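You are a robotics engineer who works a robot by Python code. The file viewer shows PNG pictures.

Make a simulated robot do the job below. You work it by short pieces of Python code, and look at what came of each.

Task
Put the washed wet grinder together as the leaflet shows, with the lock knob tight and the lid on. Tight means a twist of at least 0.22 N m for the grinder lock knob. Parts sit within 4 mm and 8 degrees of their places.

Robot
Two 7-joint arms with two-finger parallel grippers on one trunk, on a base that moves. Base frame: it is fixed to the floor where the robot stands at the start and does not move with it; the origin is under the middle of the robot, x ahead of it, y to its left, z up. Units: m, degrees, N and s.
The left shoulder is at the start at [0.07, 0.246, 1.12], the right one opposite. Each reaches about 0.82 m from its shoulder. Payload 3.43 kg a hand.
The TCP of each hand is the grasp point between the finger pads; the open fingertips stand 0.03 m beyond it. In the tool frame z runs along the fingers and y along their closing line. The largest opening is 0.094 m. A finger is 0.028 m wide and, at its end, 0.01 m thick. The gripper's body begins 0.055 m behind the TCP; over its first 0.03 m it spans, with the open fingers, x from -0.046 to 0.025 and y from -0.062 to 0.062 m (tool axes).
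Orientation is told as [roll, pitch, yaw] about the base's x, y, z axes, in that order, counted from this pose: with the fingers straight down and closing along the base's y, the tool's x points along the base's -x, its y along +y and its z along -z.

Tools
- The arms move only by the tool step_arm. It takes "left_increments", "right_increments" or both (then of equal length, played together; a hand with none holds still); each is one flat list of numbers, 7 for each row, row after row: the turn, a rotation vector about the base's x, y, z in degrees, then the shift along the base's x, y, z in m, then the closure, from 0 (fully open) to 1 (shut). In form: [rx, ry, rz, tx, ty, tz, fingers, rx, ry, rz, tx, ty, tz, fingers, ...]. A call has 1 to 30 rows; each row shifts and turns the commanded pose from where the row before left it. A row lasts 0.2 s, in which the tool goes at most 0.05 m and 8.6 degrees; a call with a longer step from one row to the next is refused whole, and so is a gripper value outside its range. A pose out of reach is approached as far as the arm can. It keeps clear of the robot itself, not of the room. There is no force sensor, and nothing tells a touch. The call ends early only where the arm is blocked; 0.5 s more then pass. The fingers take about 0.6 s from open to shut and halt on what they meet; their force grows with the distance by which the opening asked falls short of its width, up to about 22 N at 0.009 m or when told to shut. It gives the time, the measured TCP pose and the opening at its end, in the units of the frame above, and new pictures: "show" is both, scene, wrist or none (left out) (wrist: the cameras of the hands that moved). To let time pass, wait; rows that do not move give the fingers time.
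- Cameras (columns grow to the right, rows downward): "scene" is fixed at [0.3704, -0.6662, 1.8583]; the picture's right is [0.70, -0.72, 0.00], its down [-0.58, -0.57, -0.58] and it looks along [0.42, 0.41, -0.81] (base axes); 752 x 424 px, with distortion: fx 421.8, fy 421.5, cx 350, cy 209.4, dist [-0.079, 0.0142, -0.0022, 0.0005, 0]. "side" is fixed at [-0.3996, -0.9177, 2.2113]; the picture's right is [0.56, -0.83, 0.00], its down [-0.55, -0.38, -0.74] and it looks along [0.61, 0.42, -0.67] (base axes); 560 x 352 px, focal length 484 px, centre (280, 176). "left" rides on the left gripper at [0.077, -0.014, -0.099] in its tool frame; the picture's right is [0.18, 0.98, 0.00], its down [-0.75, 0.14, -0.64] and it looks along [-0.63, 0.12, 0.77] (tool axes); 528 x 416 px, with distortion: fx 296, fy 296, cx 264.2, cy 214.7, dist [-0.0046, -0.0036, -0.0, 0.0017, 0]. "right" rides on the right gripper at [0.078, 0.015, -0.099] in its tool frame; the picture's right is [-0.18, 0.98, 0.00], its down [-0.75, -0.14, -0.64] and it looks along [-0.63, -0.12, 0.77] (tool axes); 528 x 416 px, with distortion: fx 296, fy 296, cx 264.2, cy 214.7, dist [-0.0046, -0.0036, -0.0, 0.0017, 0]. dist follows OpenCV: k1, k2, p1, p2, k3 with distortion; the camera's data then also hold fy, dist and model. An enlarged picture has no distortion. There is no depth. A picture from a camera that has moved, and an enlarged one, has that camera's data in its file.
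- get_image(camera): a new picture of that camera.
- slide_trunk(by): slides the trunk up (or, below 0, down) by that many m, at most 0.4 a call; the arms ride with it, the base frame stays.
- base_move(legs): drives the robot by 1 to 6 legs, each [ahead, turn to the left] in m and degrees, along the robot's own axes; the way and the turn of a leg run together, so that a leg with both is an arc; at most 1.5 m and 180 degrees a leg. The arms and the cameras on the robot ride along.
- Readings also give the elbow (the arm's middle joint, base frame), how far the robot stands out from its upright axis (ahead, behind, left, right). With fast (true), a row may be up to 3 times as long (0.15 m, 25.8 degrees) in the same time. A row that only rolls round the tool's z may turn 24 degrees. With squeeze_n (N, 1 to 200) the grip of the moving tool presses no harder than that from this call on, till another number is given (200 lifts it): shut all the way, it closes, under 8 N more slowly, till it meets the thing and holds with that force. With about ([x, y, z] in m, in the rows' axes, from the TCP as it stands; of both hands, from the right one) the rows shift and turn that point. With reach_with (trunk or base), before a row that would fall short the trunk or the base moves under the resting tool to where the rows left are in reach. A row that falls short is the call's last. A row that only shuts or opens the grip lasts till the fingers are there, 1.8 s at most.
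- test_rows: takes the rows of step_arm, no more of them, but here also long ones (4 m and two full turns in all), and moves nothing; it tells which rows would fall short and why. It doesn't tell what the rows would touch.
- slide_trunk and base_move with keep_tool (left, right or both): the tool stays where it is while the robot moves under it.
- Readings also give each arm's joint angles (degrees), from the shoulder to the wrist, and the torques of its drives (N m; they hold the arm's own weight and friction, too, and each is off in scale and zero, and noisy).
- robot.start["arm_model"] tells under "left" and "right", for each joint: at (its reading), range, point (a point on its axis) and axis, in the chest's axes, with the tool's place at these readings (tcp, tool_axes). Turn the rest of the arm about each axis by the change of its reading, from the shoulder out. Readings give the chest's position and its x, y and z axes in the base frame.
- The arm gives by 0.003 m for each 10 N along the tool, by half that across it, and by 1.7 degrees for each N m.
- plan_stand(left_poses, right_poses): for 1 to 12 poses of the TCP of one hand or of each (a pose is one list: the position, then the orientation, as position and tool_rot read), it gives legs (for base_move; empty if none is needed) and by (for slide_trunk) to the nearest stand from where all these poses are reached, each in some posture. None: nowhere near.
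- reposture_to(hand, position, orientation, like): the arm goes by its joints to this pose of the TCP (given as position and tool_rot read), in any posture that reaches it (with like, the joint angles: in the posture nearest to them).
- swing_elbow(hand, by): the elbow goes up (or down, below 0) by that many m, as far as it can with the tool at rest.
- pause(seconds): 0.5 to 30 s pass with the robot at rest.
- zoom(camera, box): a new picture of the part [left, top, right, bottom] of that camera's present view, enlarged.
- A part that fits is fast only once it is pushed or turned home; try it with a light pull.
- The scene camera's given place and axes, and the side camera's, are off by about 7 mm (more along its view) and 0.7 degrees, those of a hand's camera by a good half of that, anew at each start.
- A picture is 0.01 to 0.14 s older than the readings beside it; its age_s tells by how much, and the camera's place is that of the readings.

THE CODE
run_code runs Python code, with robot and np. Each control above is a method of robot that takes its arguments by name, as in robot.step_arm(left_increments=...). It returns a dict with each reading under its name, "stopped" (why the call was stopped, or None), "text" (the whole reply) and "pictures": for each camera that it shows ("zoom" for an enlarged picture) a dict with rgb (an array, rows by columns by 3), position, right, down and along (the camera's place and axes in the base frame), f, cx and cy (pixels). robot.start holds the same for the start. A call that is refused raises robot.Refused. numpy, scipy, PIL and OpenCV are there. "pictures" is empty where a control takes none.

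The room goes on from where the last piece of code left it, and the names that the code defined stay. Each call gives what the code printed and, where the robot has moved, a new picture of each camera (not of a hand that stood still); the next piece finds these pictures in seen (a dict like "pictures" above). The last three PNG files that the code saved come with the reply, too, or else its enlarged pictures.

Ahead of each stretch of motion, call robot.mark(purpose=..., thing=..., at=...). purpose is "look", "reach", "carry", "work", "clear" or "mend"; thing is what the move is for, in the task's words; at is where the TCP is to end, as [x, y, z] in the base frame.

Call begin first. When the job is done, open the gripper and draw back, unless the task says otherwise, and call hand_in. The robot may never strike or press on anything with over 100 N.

Request:
begin()

```text
The code runs in /workdir/runs/start0.
clock: 0.0
left_position: [0.5483, 0.2405, 1.2329]
left_tool_rot: [0.0, 0.0, 0.0]
left_width: 0.0937
left_joint angles: [153.3, 13.1, 21.7, 62.3, 18.8, -117.8, 52.0]
left_joint torques: [14.3, -2.53, 2.61, -6.82, 0.17, 0.0, 0.09]
left_elbow: [0.2233, 0.3003, 1.3631]
right_position: [0.3624, -0.2209, 1.1662]
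right_tool_rot: [0.0, -0.1, 0.1]
right_width: 0.0941
right_joint angles: [167.3, 52.4, 46.9, 117.6, -4.5, -117.0, 89.1]
right_joint torques: [7.75, -4.51, 5.54, -5.43, 0.15, 0.07, -0.04]
right_elbow: [0.1341, -0.4625, 1.3086]
trunk travel left (down, up): [-0.7, 0.14]
robot x, y, heading: [0.005, 0.0005, 0.1]
stands out: [0.608, 0.272, 0.369, 0.541]
chest position: [0.0012, -0.0015, 1.1195]
chest axes: [[1.0, 0.0, -0.0001], [0.0, 1.0, 0.0], [0.0001, 0.0, 1.0]]
at 0 s; pictures: scene, right, left, side
```

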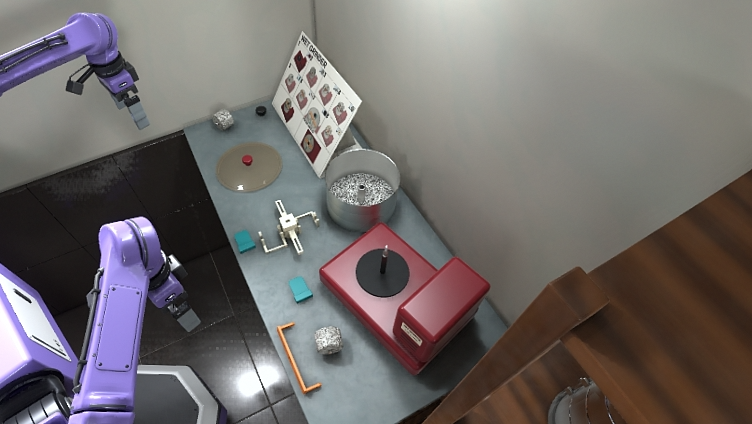

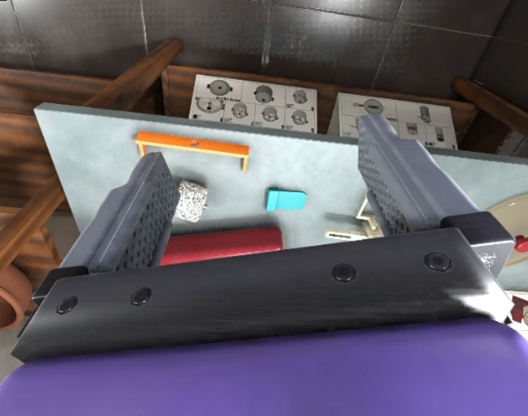

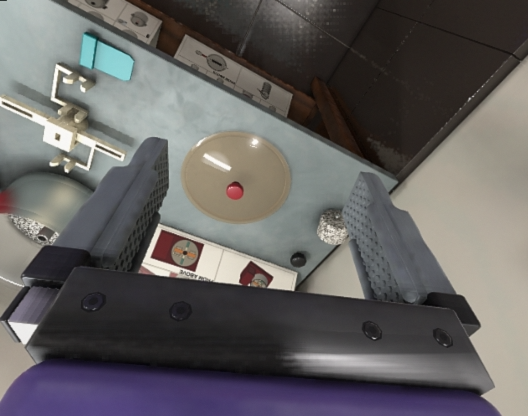

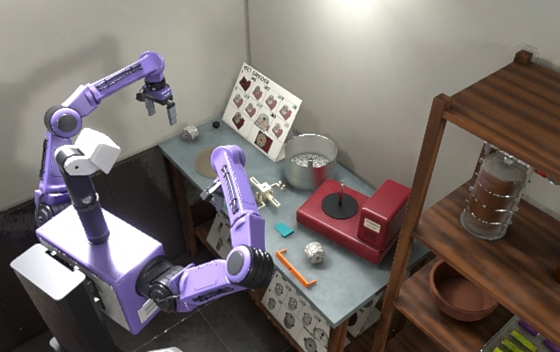

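```python
from PIL import Image
import cv2, os, json
print(os.getcwd(), os.listdir('.'))
print(robot.start.keys())
print(robot.start['arm_model'])
def save(p,name,scale=1):
    im=Image.fromarray(np.asarray(p['rgb']).astype(np.uint8))
    if scale!=1: im=im.resize((int(im.width*scale),int(im.height*scale)),Image.LANCZOS)
    im.save(name)
r=robot.zoom(camera='scene',box=[265,25,375,185])
print(r['text'])
p=r['pictures']['zoom'];print({k:v for k,v in p.items() if k!='rgb'},p['rgb'].shape)
save(p,'a.png')
r=robot.zoom(camera='side',box=[210,55,310,170])
save(r['pictures']['zoom'],'b.png')
```

```text
/workdir/runs/start0 ['now.json', '.link', '.new', '.mark', '.shown', 'printed.txt', 'pics']
dict_keys(['stopped', 'text', 'clock', 'left_position', 'left_tool_rot', 'left_width', 'left_joint angles', 'left_joint torques', 'left_elbow', 'right_position', 'right_tool_rot', 'right_width', 'right_joint angles', 'right_joint torques', 'right_elbow', 'trunk travel left (down, up)', 'robot x, y, heading', 'stands out', 'chest position', 'chest axes', 'pictures', 'arm_model'])
{'left': {'at': [153.26, 13.12, 21.66, 62.35, 18.78, -117.78, 52.01], 'range': [[-66.0, 170.0], [-23.0, 147.0], [-147.0, 147.0], [2.0, 144.0], [-164.0, 164.0], [-164.0, 164.0], [-172.0, 172.0]], 'point': [[0.0699, 0.1771, 0.0001], [0.0699, 0.2463, 0.0001], [0.1079, 0.2661, 0.0756], [0.2224, 0.3014, 0.2417], [0.326, 0.2895, 0.28], [0.5471, 0.2411, 0.3027], [0.5471, 0.2411, 0.2477]], 'axis': [[0.0, -1.0, 0.0], [-0.8931, 0.0, 0.4498], [-0.438, -0.2271, -0.8698], [0.2347, 0.9051, -0.3545], [-0.972, 0.213, -0.0997], [-0.6827, -0.5329, 0.5], [-0.0004, 0.0001, 1.0]], 'slides': [False, False, False, False, False, False, False], 'tcp': [0.5471, 0.2411, 0.1127], 'tool_axes': [[-1.0, 0.0, -0.0004], [0.0, 1.0, -0.0001], [0.0004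, -0.0001, -1.0]]}, 'right': {'at': [167.32, 52.43, 46.94, 117.6, -4.55, -117.0, 89.06], 'range': [[-66.0, 170.0], [-23.0, 147.0], [-147.0, 147.0], [2.0, 144.0], [-164.0, 164.0], [-164.0, 164.0], [-172.0, 172.0]], 'point': [[0.0699, -0.177, 0.0001], [0.0699, -0.2462, 0.0001], [0.0815, -0.3151, 0.0518], [0.1321, -0.4625, 0.1846], [0.2151, -0.3957, 0.2159], [0.3609, -0.2224, 0.2369], [0.361, -0.2223, 0.1819]], 'axis': [[0.0, -1.0, 0.0], [0.9756, 0.0, -0.2194], [0.1338, -0.7926, 0.5949], [-0.5941, 0.4163, 0.6883], [0.641, 0.762, 0.0924], [0.8668, -0.0123, -0.4985], [0.0019, 0.0012, -1.0]], 'slides': [False, False, False, False, False, False, False], 'tcp': [0.3613, -0.2221, 0.0469], 'tool_axes': [[-1.0, -0.0015, -0.0019], [-0.0015, 1.0, 0.0012], [0.0019, 0.0012, -1.0]]}}
2.58 times; it has an f, cx and cy of its own
{'position': array([ 0.3704, -0.6662,  1.8583]), 'right': array([ 0.6987, -0.7154,  0.    ]), 'down': array([-0.5823, -0.5688, -0.5809]), 'along': array([ 0.4155,  0.4059, -0.814 ]), 'f': 1088.6, 'cx': 454.8, 'cy': 483.5, 'age_s': 0.021} (421, 752, 3)
at 0 s; pictures: a.png, b.png
```

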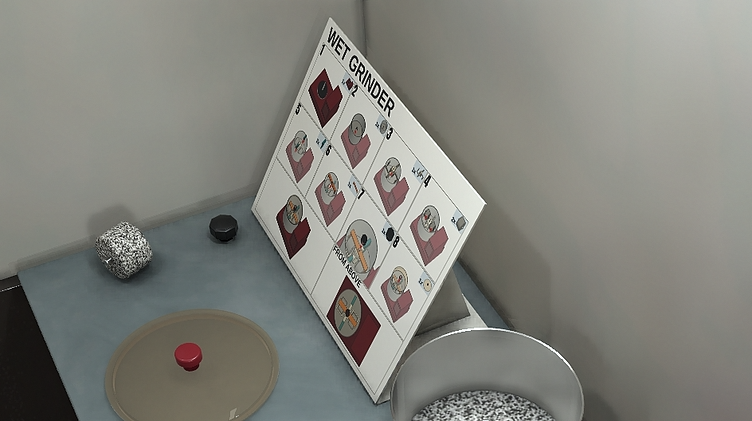

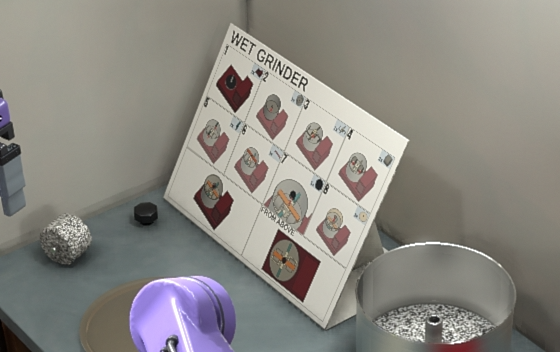

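```python
def Z(cam,box):
    r=robot.zoom(camera=cam,box=box); return r['pictures']['zoom']
def K(p):
    return np.array([[p['f'],0,p['cx']],[0,p.get('fy',p['f']),p['cy']],[0,0,1.]])
def Rm(p): return np.array([p['right'],p['down'],p['along']],float)
def proj(p,X):
    X=np.atleast_2d(np.array(X,float)); c=(X-np.array(p['position']))@Rm(p).T
    if 'dist' in p and p['dist'] is not None:
        uv,_=cv2.projectPoints(c,np.zeros(3),np.zeros(3),K(p),np.array(p['dist'],float)); return uv.reshape(-1,2)
    return (c@K(p).T)[:,:2]/c[:,2:3]
def ray(p,uv):
    uv=np.array(uv,float).reshape(-1,1,2)
    d=np.array(p['dist'],float) if 'dist' in p and p['dist'] is not None else np.zeros(5)
    n=cv2.undistortPoints(uv,K(p),d).reshape(-1,2)
    v=np.c_[n,np.ones(len(n))]@Rm(p)
    return v/np.linalg.norm(v,axis=1,keepdims=True)
def onz(p,uv,z):
    v=ray(p,uv);o=np.array(p['position']);t=(z-o[2])/v[:,2]
    return o+v*t[:,None]
def tri(obs):
    A=np.zeros((3,3));b=np.zeros(3);L=[]
    for p,uv in obs:
        v=ray(p,uv)[0];o=np.array(p['position']);M=np.eye(3)-np.outer(v,v);A+=M;b+=M@o;L.append((M,o))
    X=np.linalg.solve(A,b)
    return X,[float(np.linalg.norm(M@(X-o))) for M,o in L]
np.set_printoptions(precision=4,suppress=True)
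S0=robot.start['pictures']
print({k:v for k,v in S0['scene'].items() if k!='rgb'})
zs=[Z('scene',[255,25,380,95]),Z('scene',[255,70,380,140]),Z('scene',[255,115,380,185])]
for i,p in enumerate(zs):
    print(p['f'],p['rgb'].shape); save(p,f'l{i}.png',1.5)
```

```text
{'position': array([ 0.3704, -0.6662,  1.8583]), 'right': array([ 0.6987, -0.7154,  0.    ]), 'down': array([-0.5823, -0.5688, -0.5809]), 'along': array([ 0.4155,  0.4059, -0.814 ]), 'f': 421.8, 'cx': 350.0, 'cy': 209.4, 'fy': 421.5, 'dist': array([-0.079 ,  0.0142, -0.0022,  0.0005,  0.    ]), 'model': 'radial', 'age_s': 0.021}
2443.8 (421, 752, 3)
2482.2 (421, 752, 3)
2511.7 (421, 752, 3)
at 0 s; pictures: l0.png, l1.png, l2.png
```

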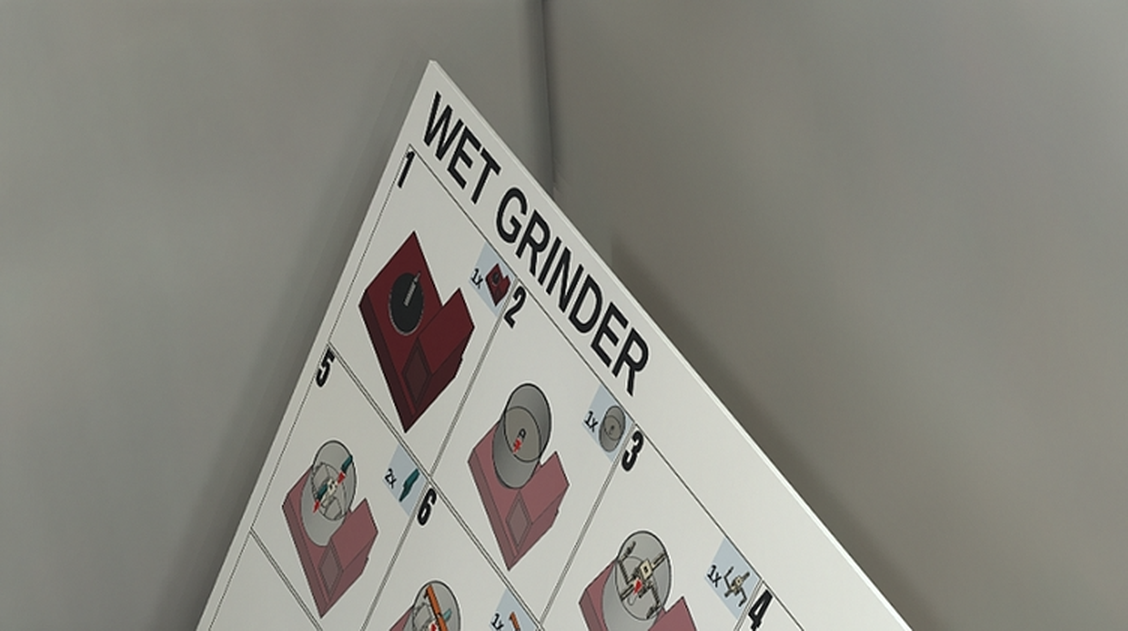

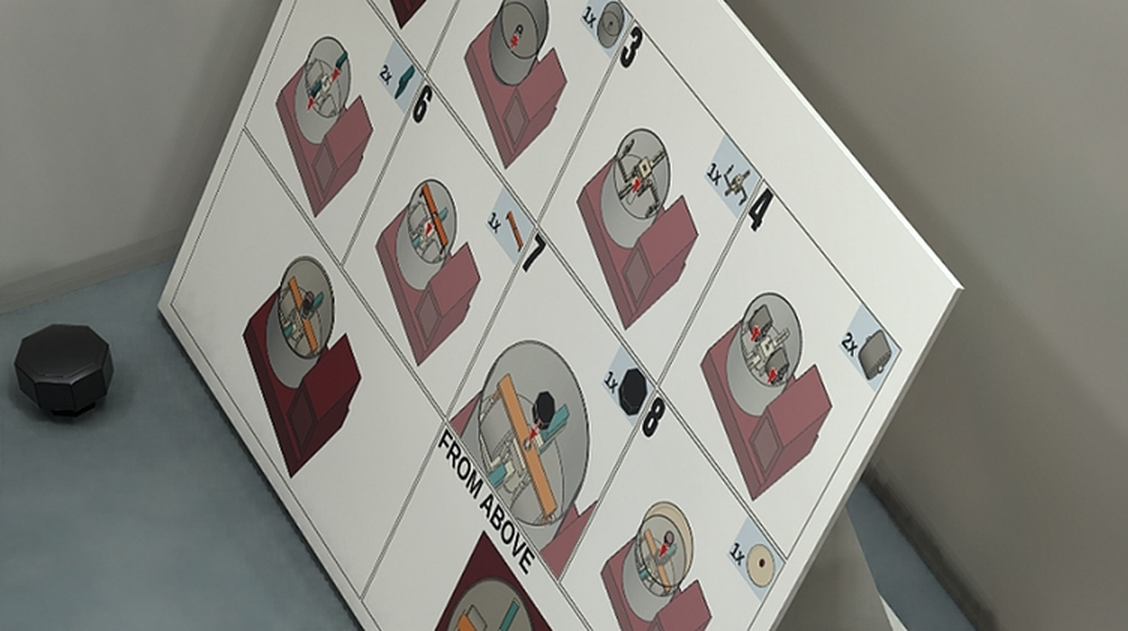

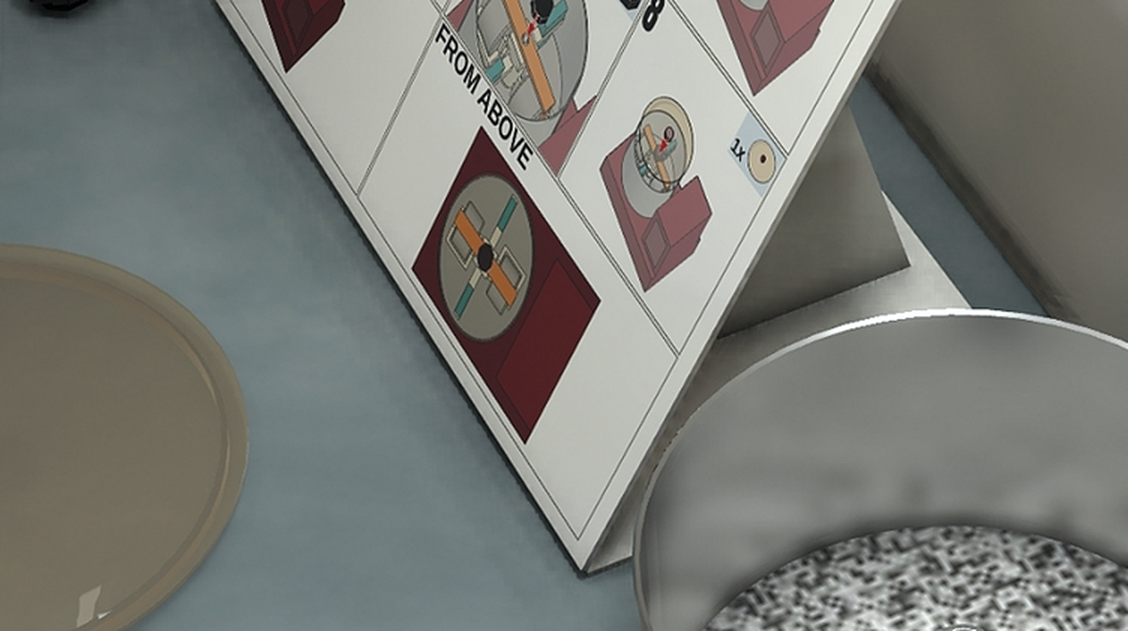

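```python
pb=Z('side',[210,55,310,170])
obs={'TL':[(zs[0],np.array([431,61])/1.5),(pb,[231,23])],'TR':[(zs[1],np.array([961,290])/1.5),(pb,[407,141])],'BL':[(zs[1],np.array([158,308])/1.5),(pb,[164,197])],'BR':[(zs[2],np.array([583,569])/1.5),(pb,[325,327])]}
C={k:tri(o) for k,o in obs.items()};print(C)
def rect(ps,corn,W=2000,H=1500):
    out=np.zeros((H,W,3));wt=np.zeros((H,W,1))
    for p in ps:
        uv=proj(p,corn).astype(np.float32)
        Hh=cv2.getPerspectiveTransform(uv,np.float32([[0,0],[W,0],[W,H],[0,H]]))
        im=cv2.warpPerspective(p['rgb'].astype(np.float32),Hh,(W,H),flags=cv2.INTER_CUBIC)
        m=np.zeros(p['rgb'].shape[:2],np.float32);m[3:-3,3:-3]=1
        m=cv2.warpPerspective(m,Hh,(W,H))[...,None]
        out+=im*m;wt+=m
    return np.clip(out/np.maximum(wt,1e-3),0,255).astype(np.uint8)
corn=[C[k][0] for k in ['TL','TR','BR','BL']]
im=rect(zs,corn)
Image.fromarray(im[150:1050,:1000]).save('r1.png');Image.fromarray(im[150:1050,1000:]).save('r2.png');Image.fromarray(im[950:,:]).save('r3.png')
```

```text
{'TL': (array([1.1995, 0.3741, 1.067 ]), [0.010366211990860961, 0.010366211990860671]), 'TR': (array([ 1.0456, -0.0465,  1.0954]), [0.008017932457126072, 0.008017932457126339]), 'BL': (array([1.0433, 0.4035, 0.8232]), [0.008011899893954642, 0.008011899893954741]), 'BR': (array([ 0.907 , -0.004 ,  0.8466]), [0.004949246841586123, 0.004949246841586164])}
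at 0 s; pictures: r1.png, r2.png, r3.png
```

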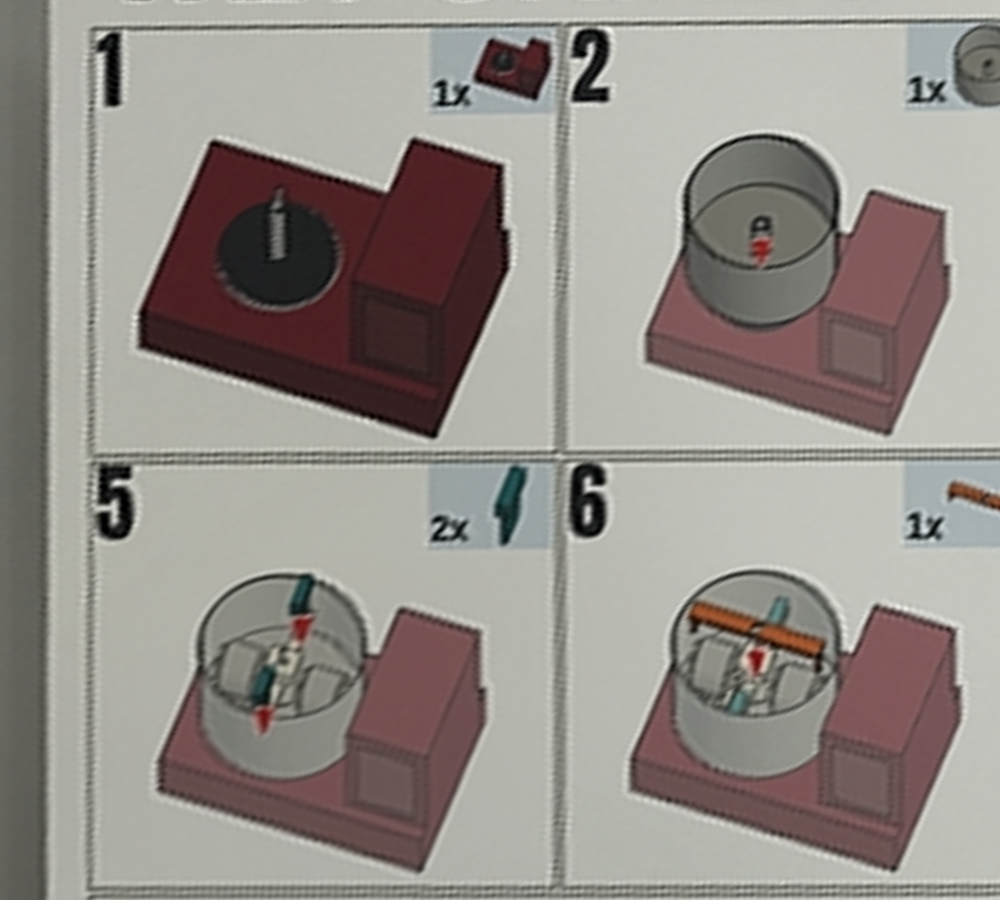

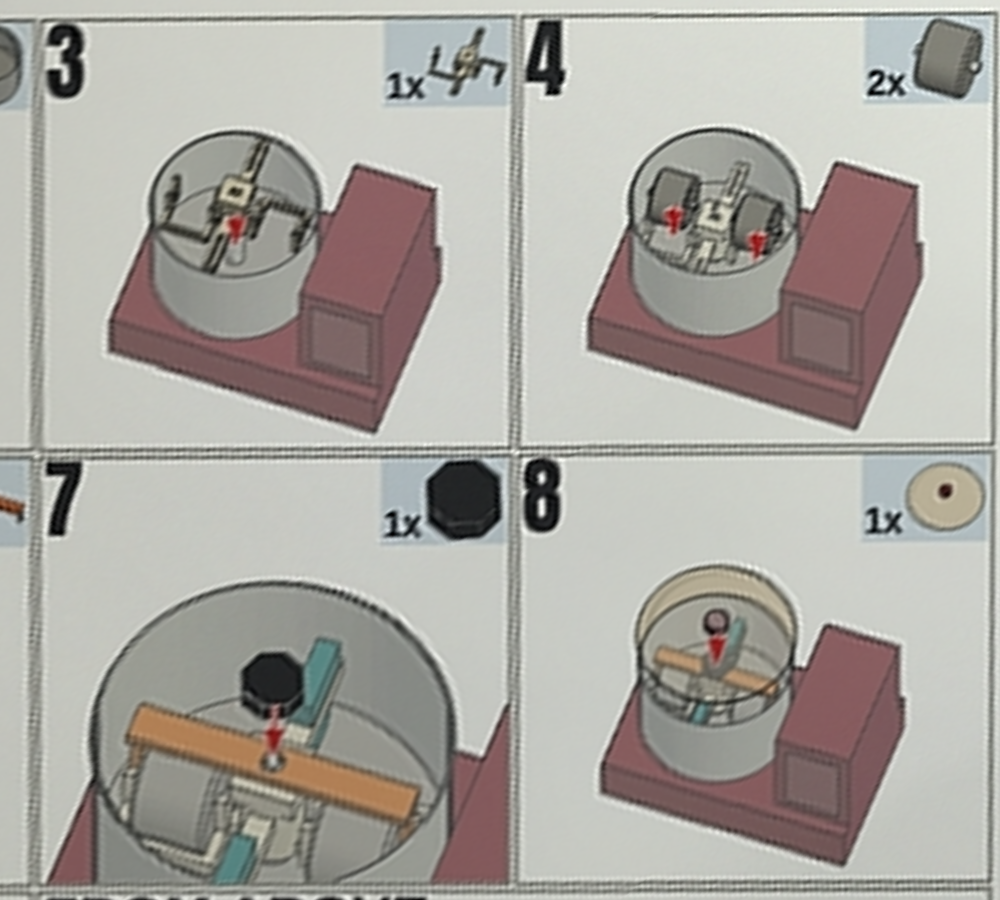

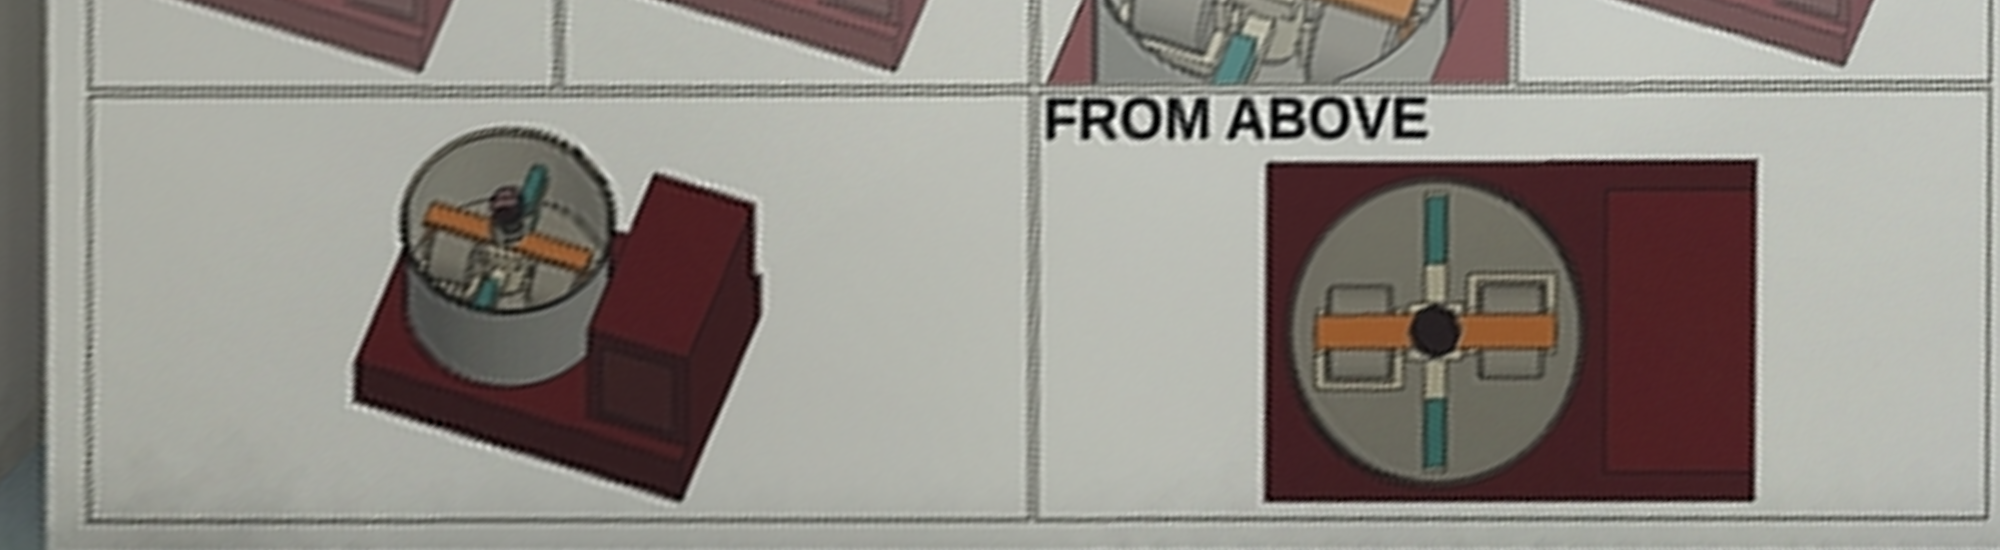

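```python
P={}
P['s_holder']=Z('scene',[225,190,350,260]);save(P['s_holder'],'a.png',1.6)
P['s_drum']=Z('scene',[285,143,445,238]);save(P['s_drum'],'b.png',1.6)
P['s_base']=Z('scene',[320,232,445,302]);save(P['s_base'],'c.png',1.6)
```

```text
at 0 s; pictures: a.png, b.png, c.png
```

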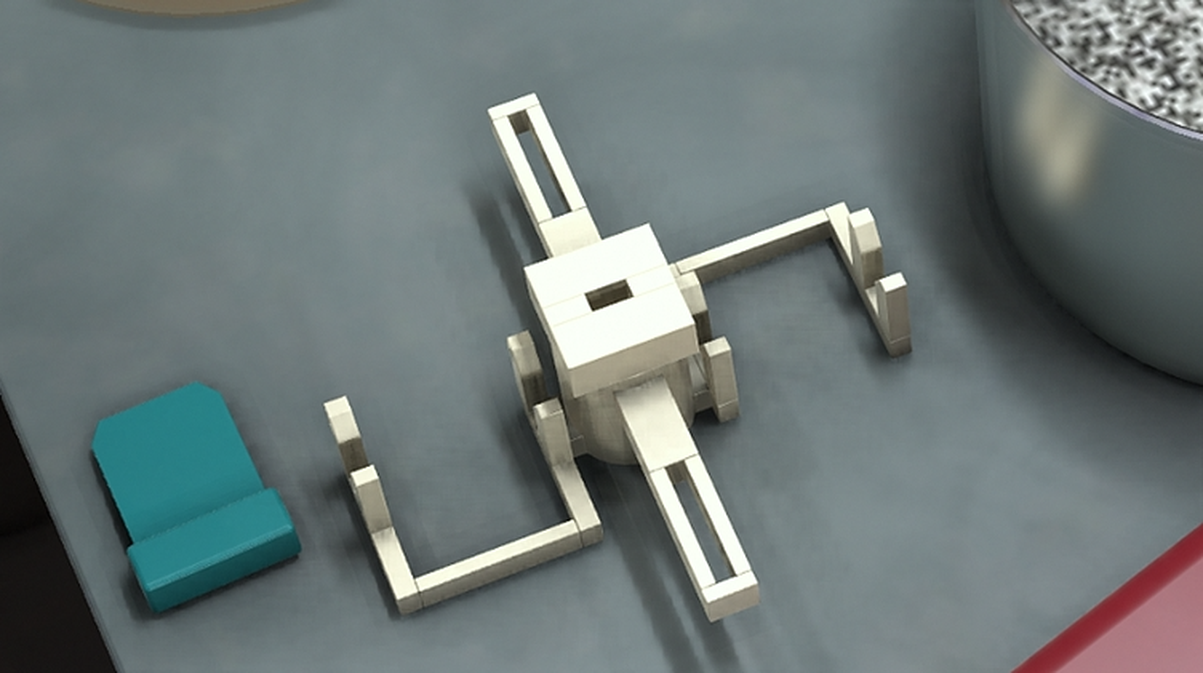

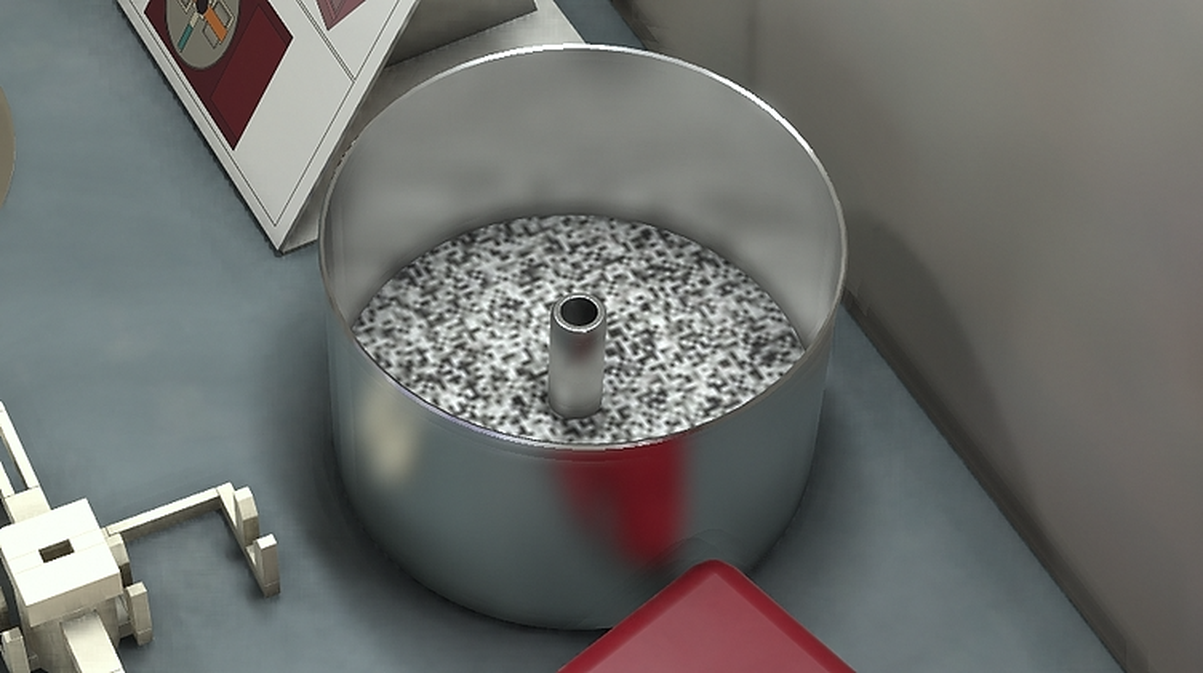

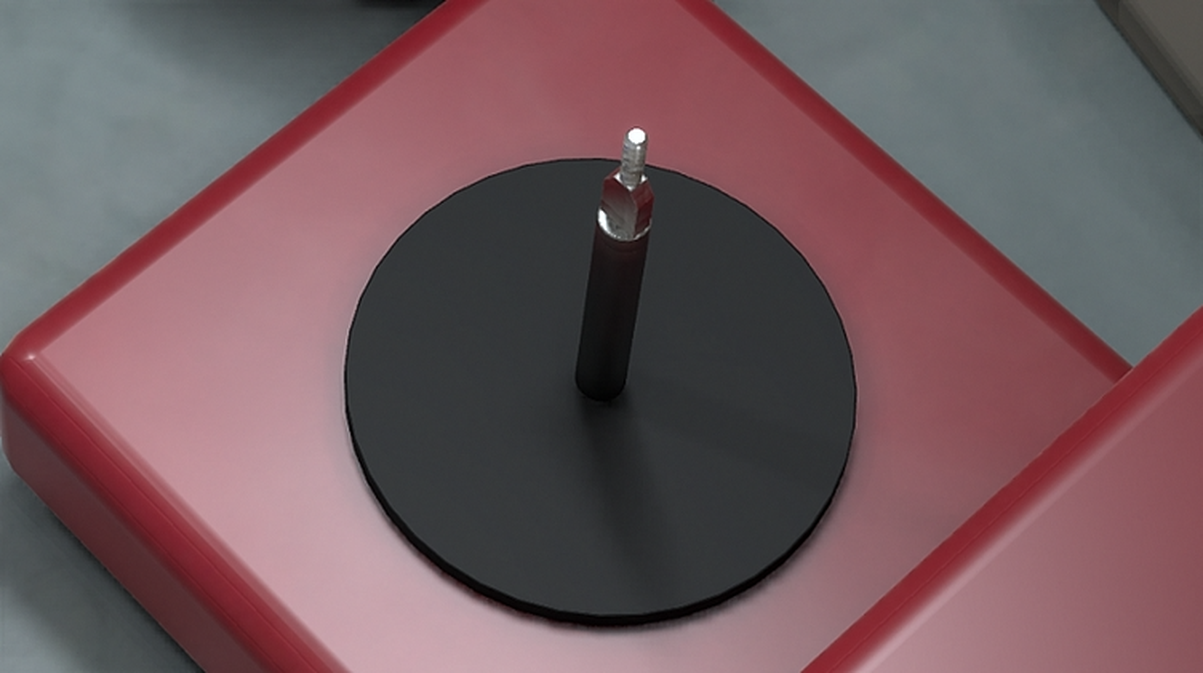

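```python
P['s_bar']=Z('scene',[250,315,390,400]);save(P['s_bar'],'a.png',1.6)
P['s_knob']=Z('scene',[180,90,305,160]);save(P['s_knob'],'b.png',1.6)
P['s_wip']=Z('scene',[215,226,355,308]);save(P['s_wip'],'c.png',1.6)
```

```text
at 0 s; pictures: a.png, b.png, c.png
```

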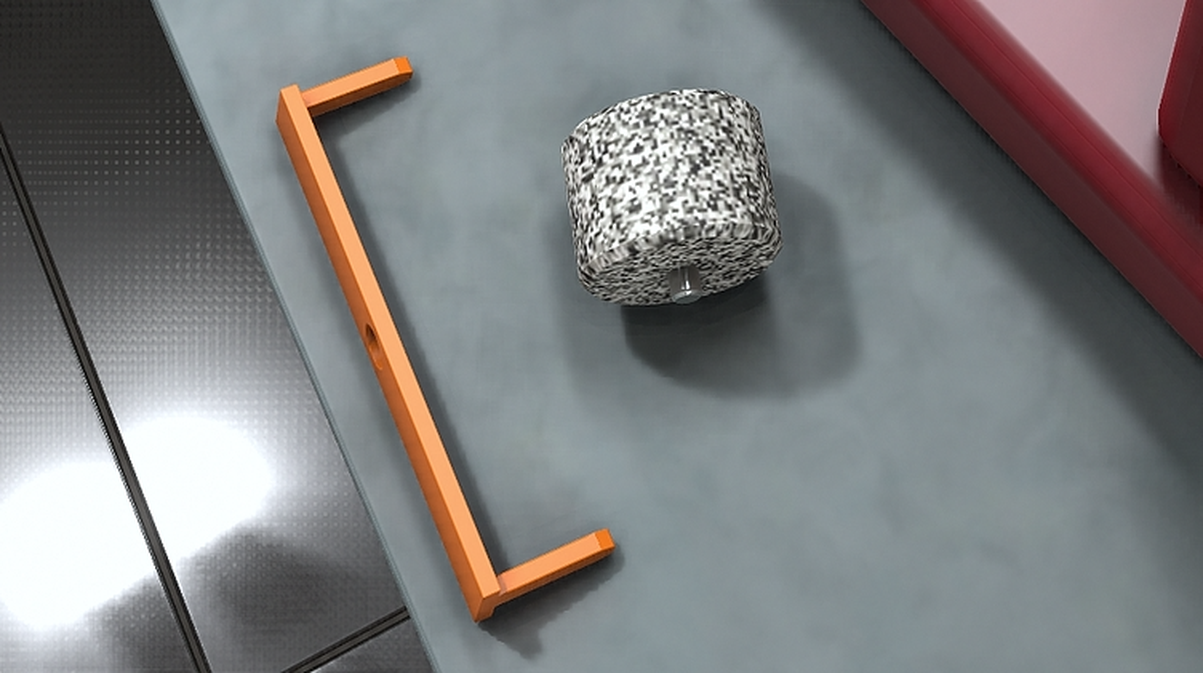

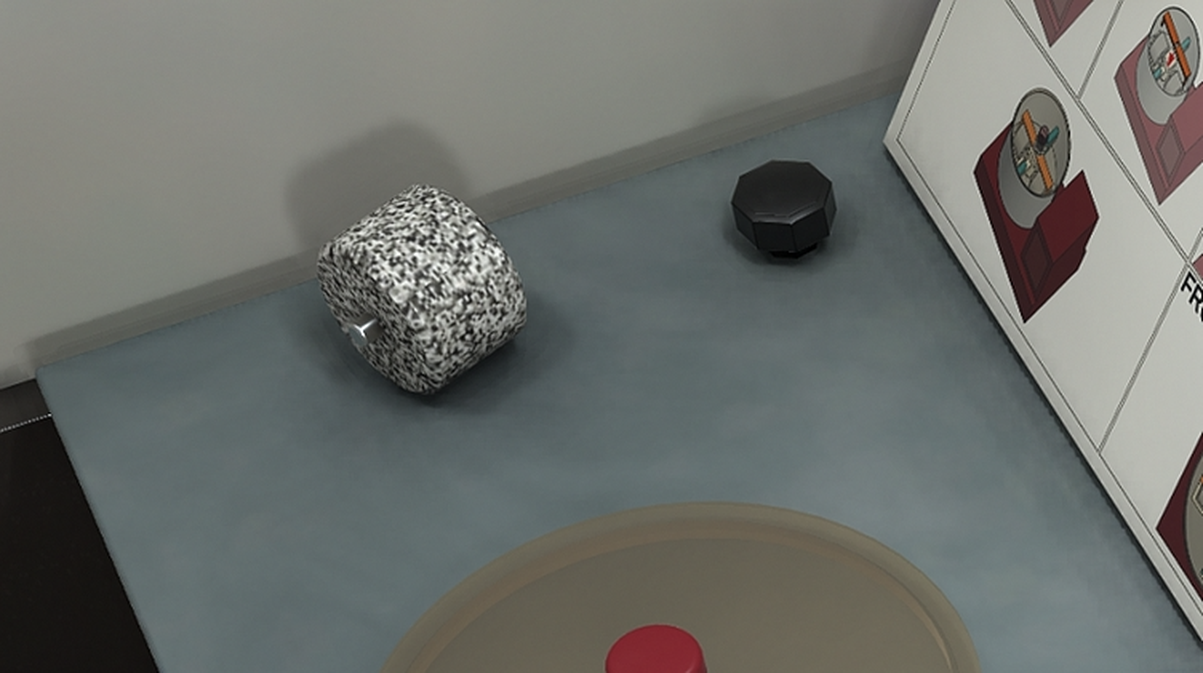

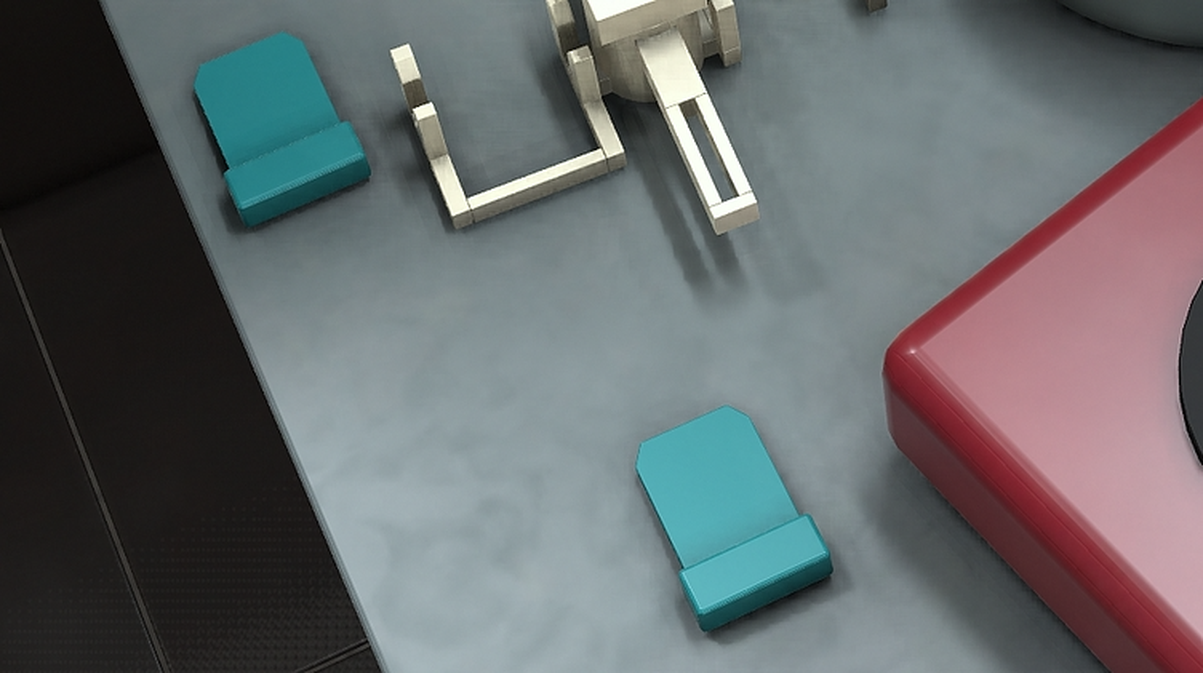

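```python
P['l_holder']=Z('left',[0,45,160,185]);save(P['l_holder'],'a.png',2)
P['l_wip']=Z('left',[60,15,150,90]);save(P['l_wip'],'b.png',2)
P['l_stone']=Z('left',[275,195,370,275]);save(P['l_stone'],'c.png',2)
print({k:v for k,v in P['l_holder'].items() if k!='rgb'})
```

```text
{'position': array([0.4708, 0.2282, 1.3313]), 'right': array([-0.1845,  0.9828,  0.0012]), 'down': array([0.7529, 0.1406, 0.643 ]), 'along': array([ 0.6317,  0.1195, -0.7659]), 'f': 871.4, 'cx': 809.9, 'cy': 506.1, 'age_s': 0.017}
at 0 s; pictures: a.png, b.png, c.png
```

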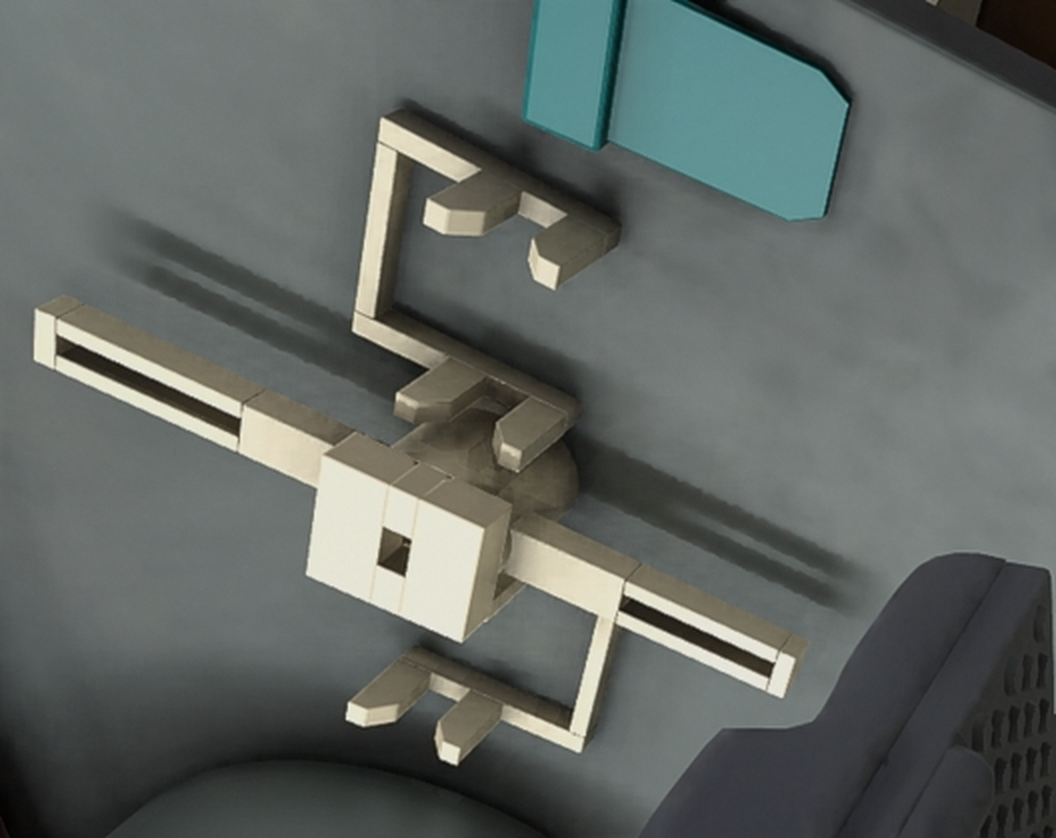

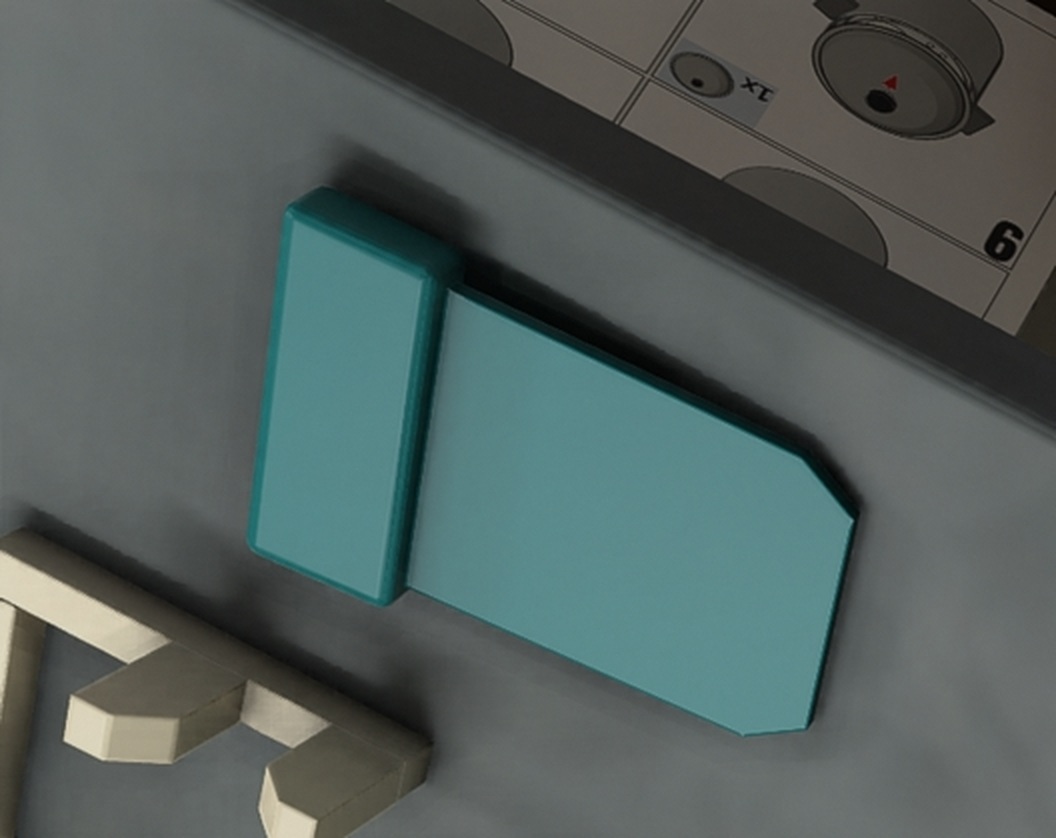

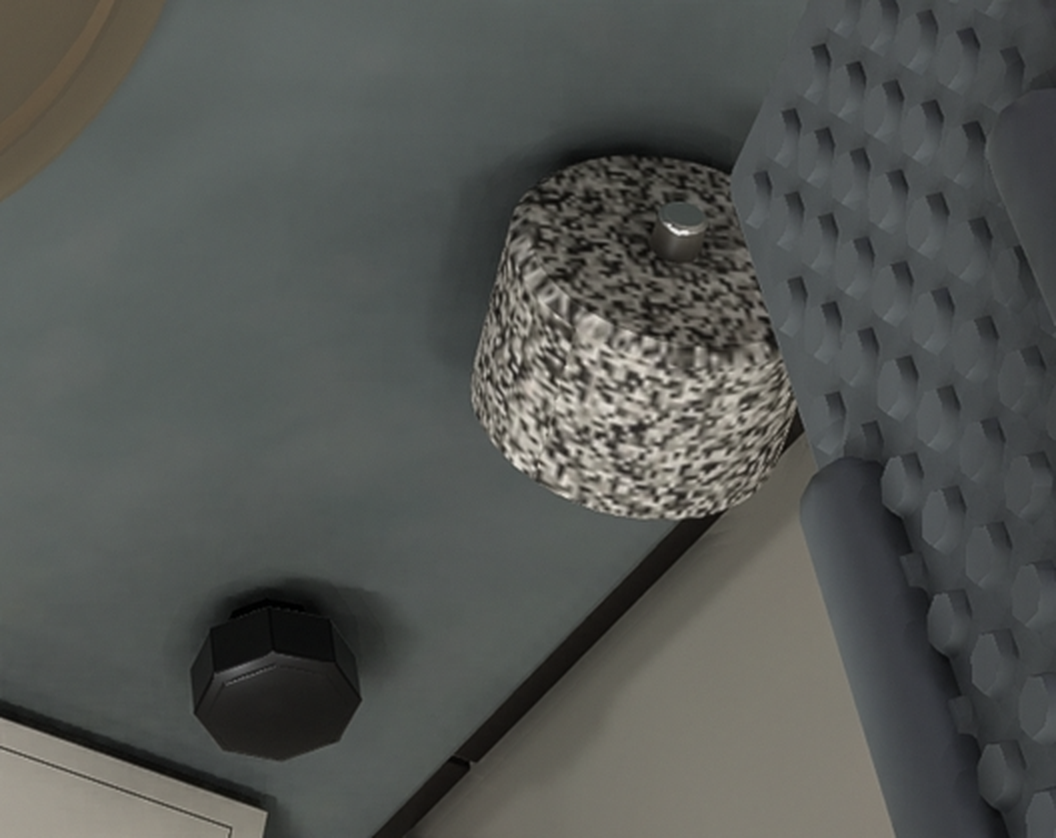

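```python
P['r_bar']=Z('right',[125,110,265,190]);save(P['r_bar'],'a.png',2)
P['r_wip']=Z('right',[240,165,330,235]);save(P['r_wip'],'b.png',2)
P['r_stone']=Z('right',[150,165,240,235]);save(P['r_stone'],'c.png',2)
```

```text
at 0 s; pictures: a.png, b.png, c.png
```

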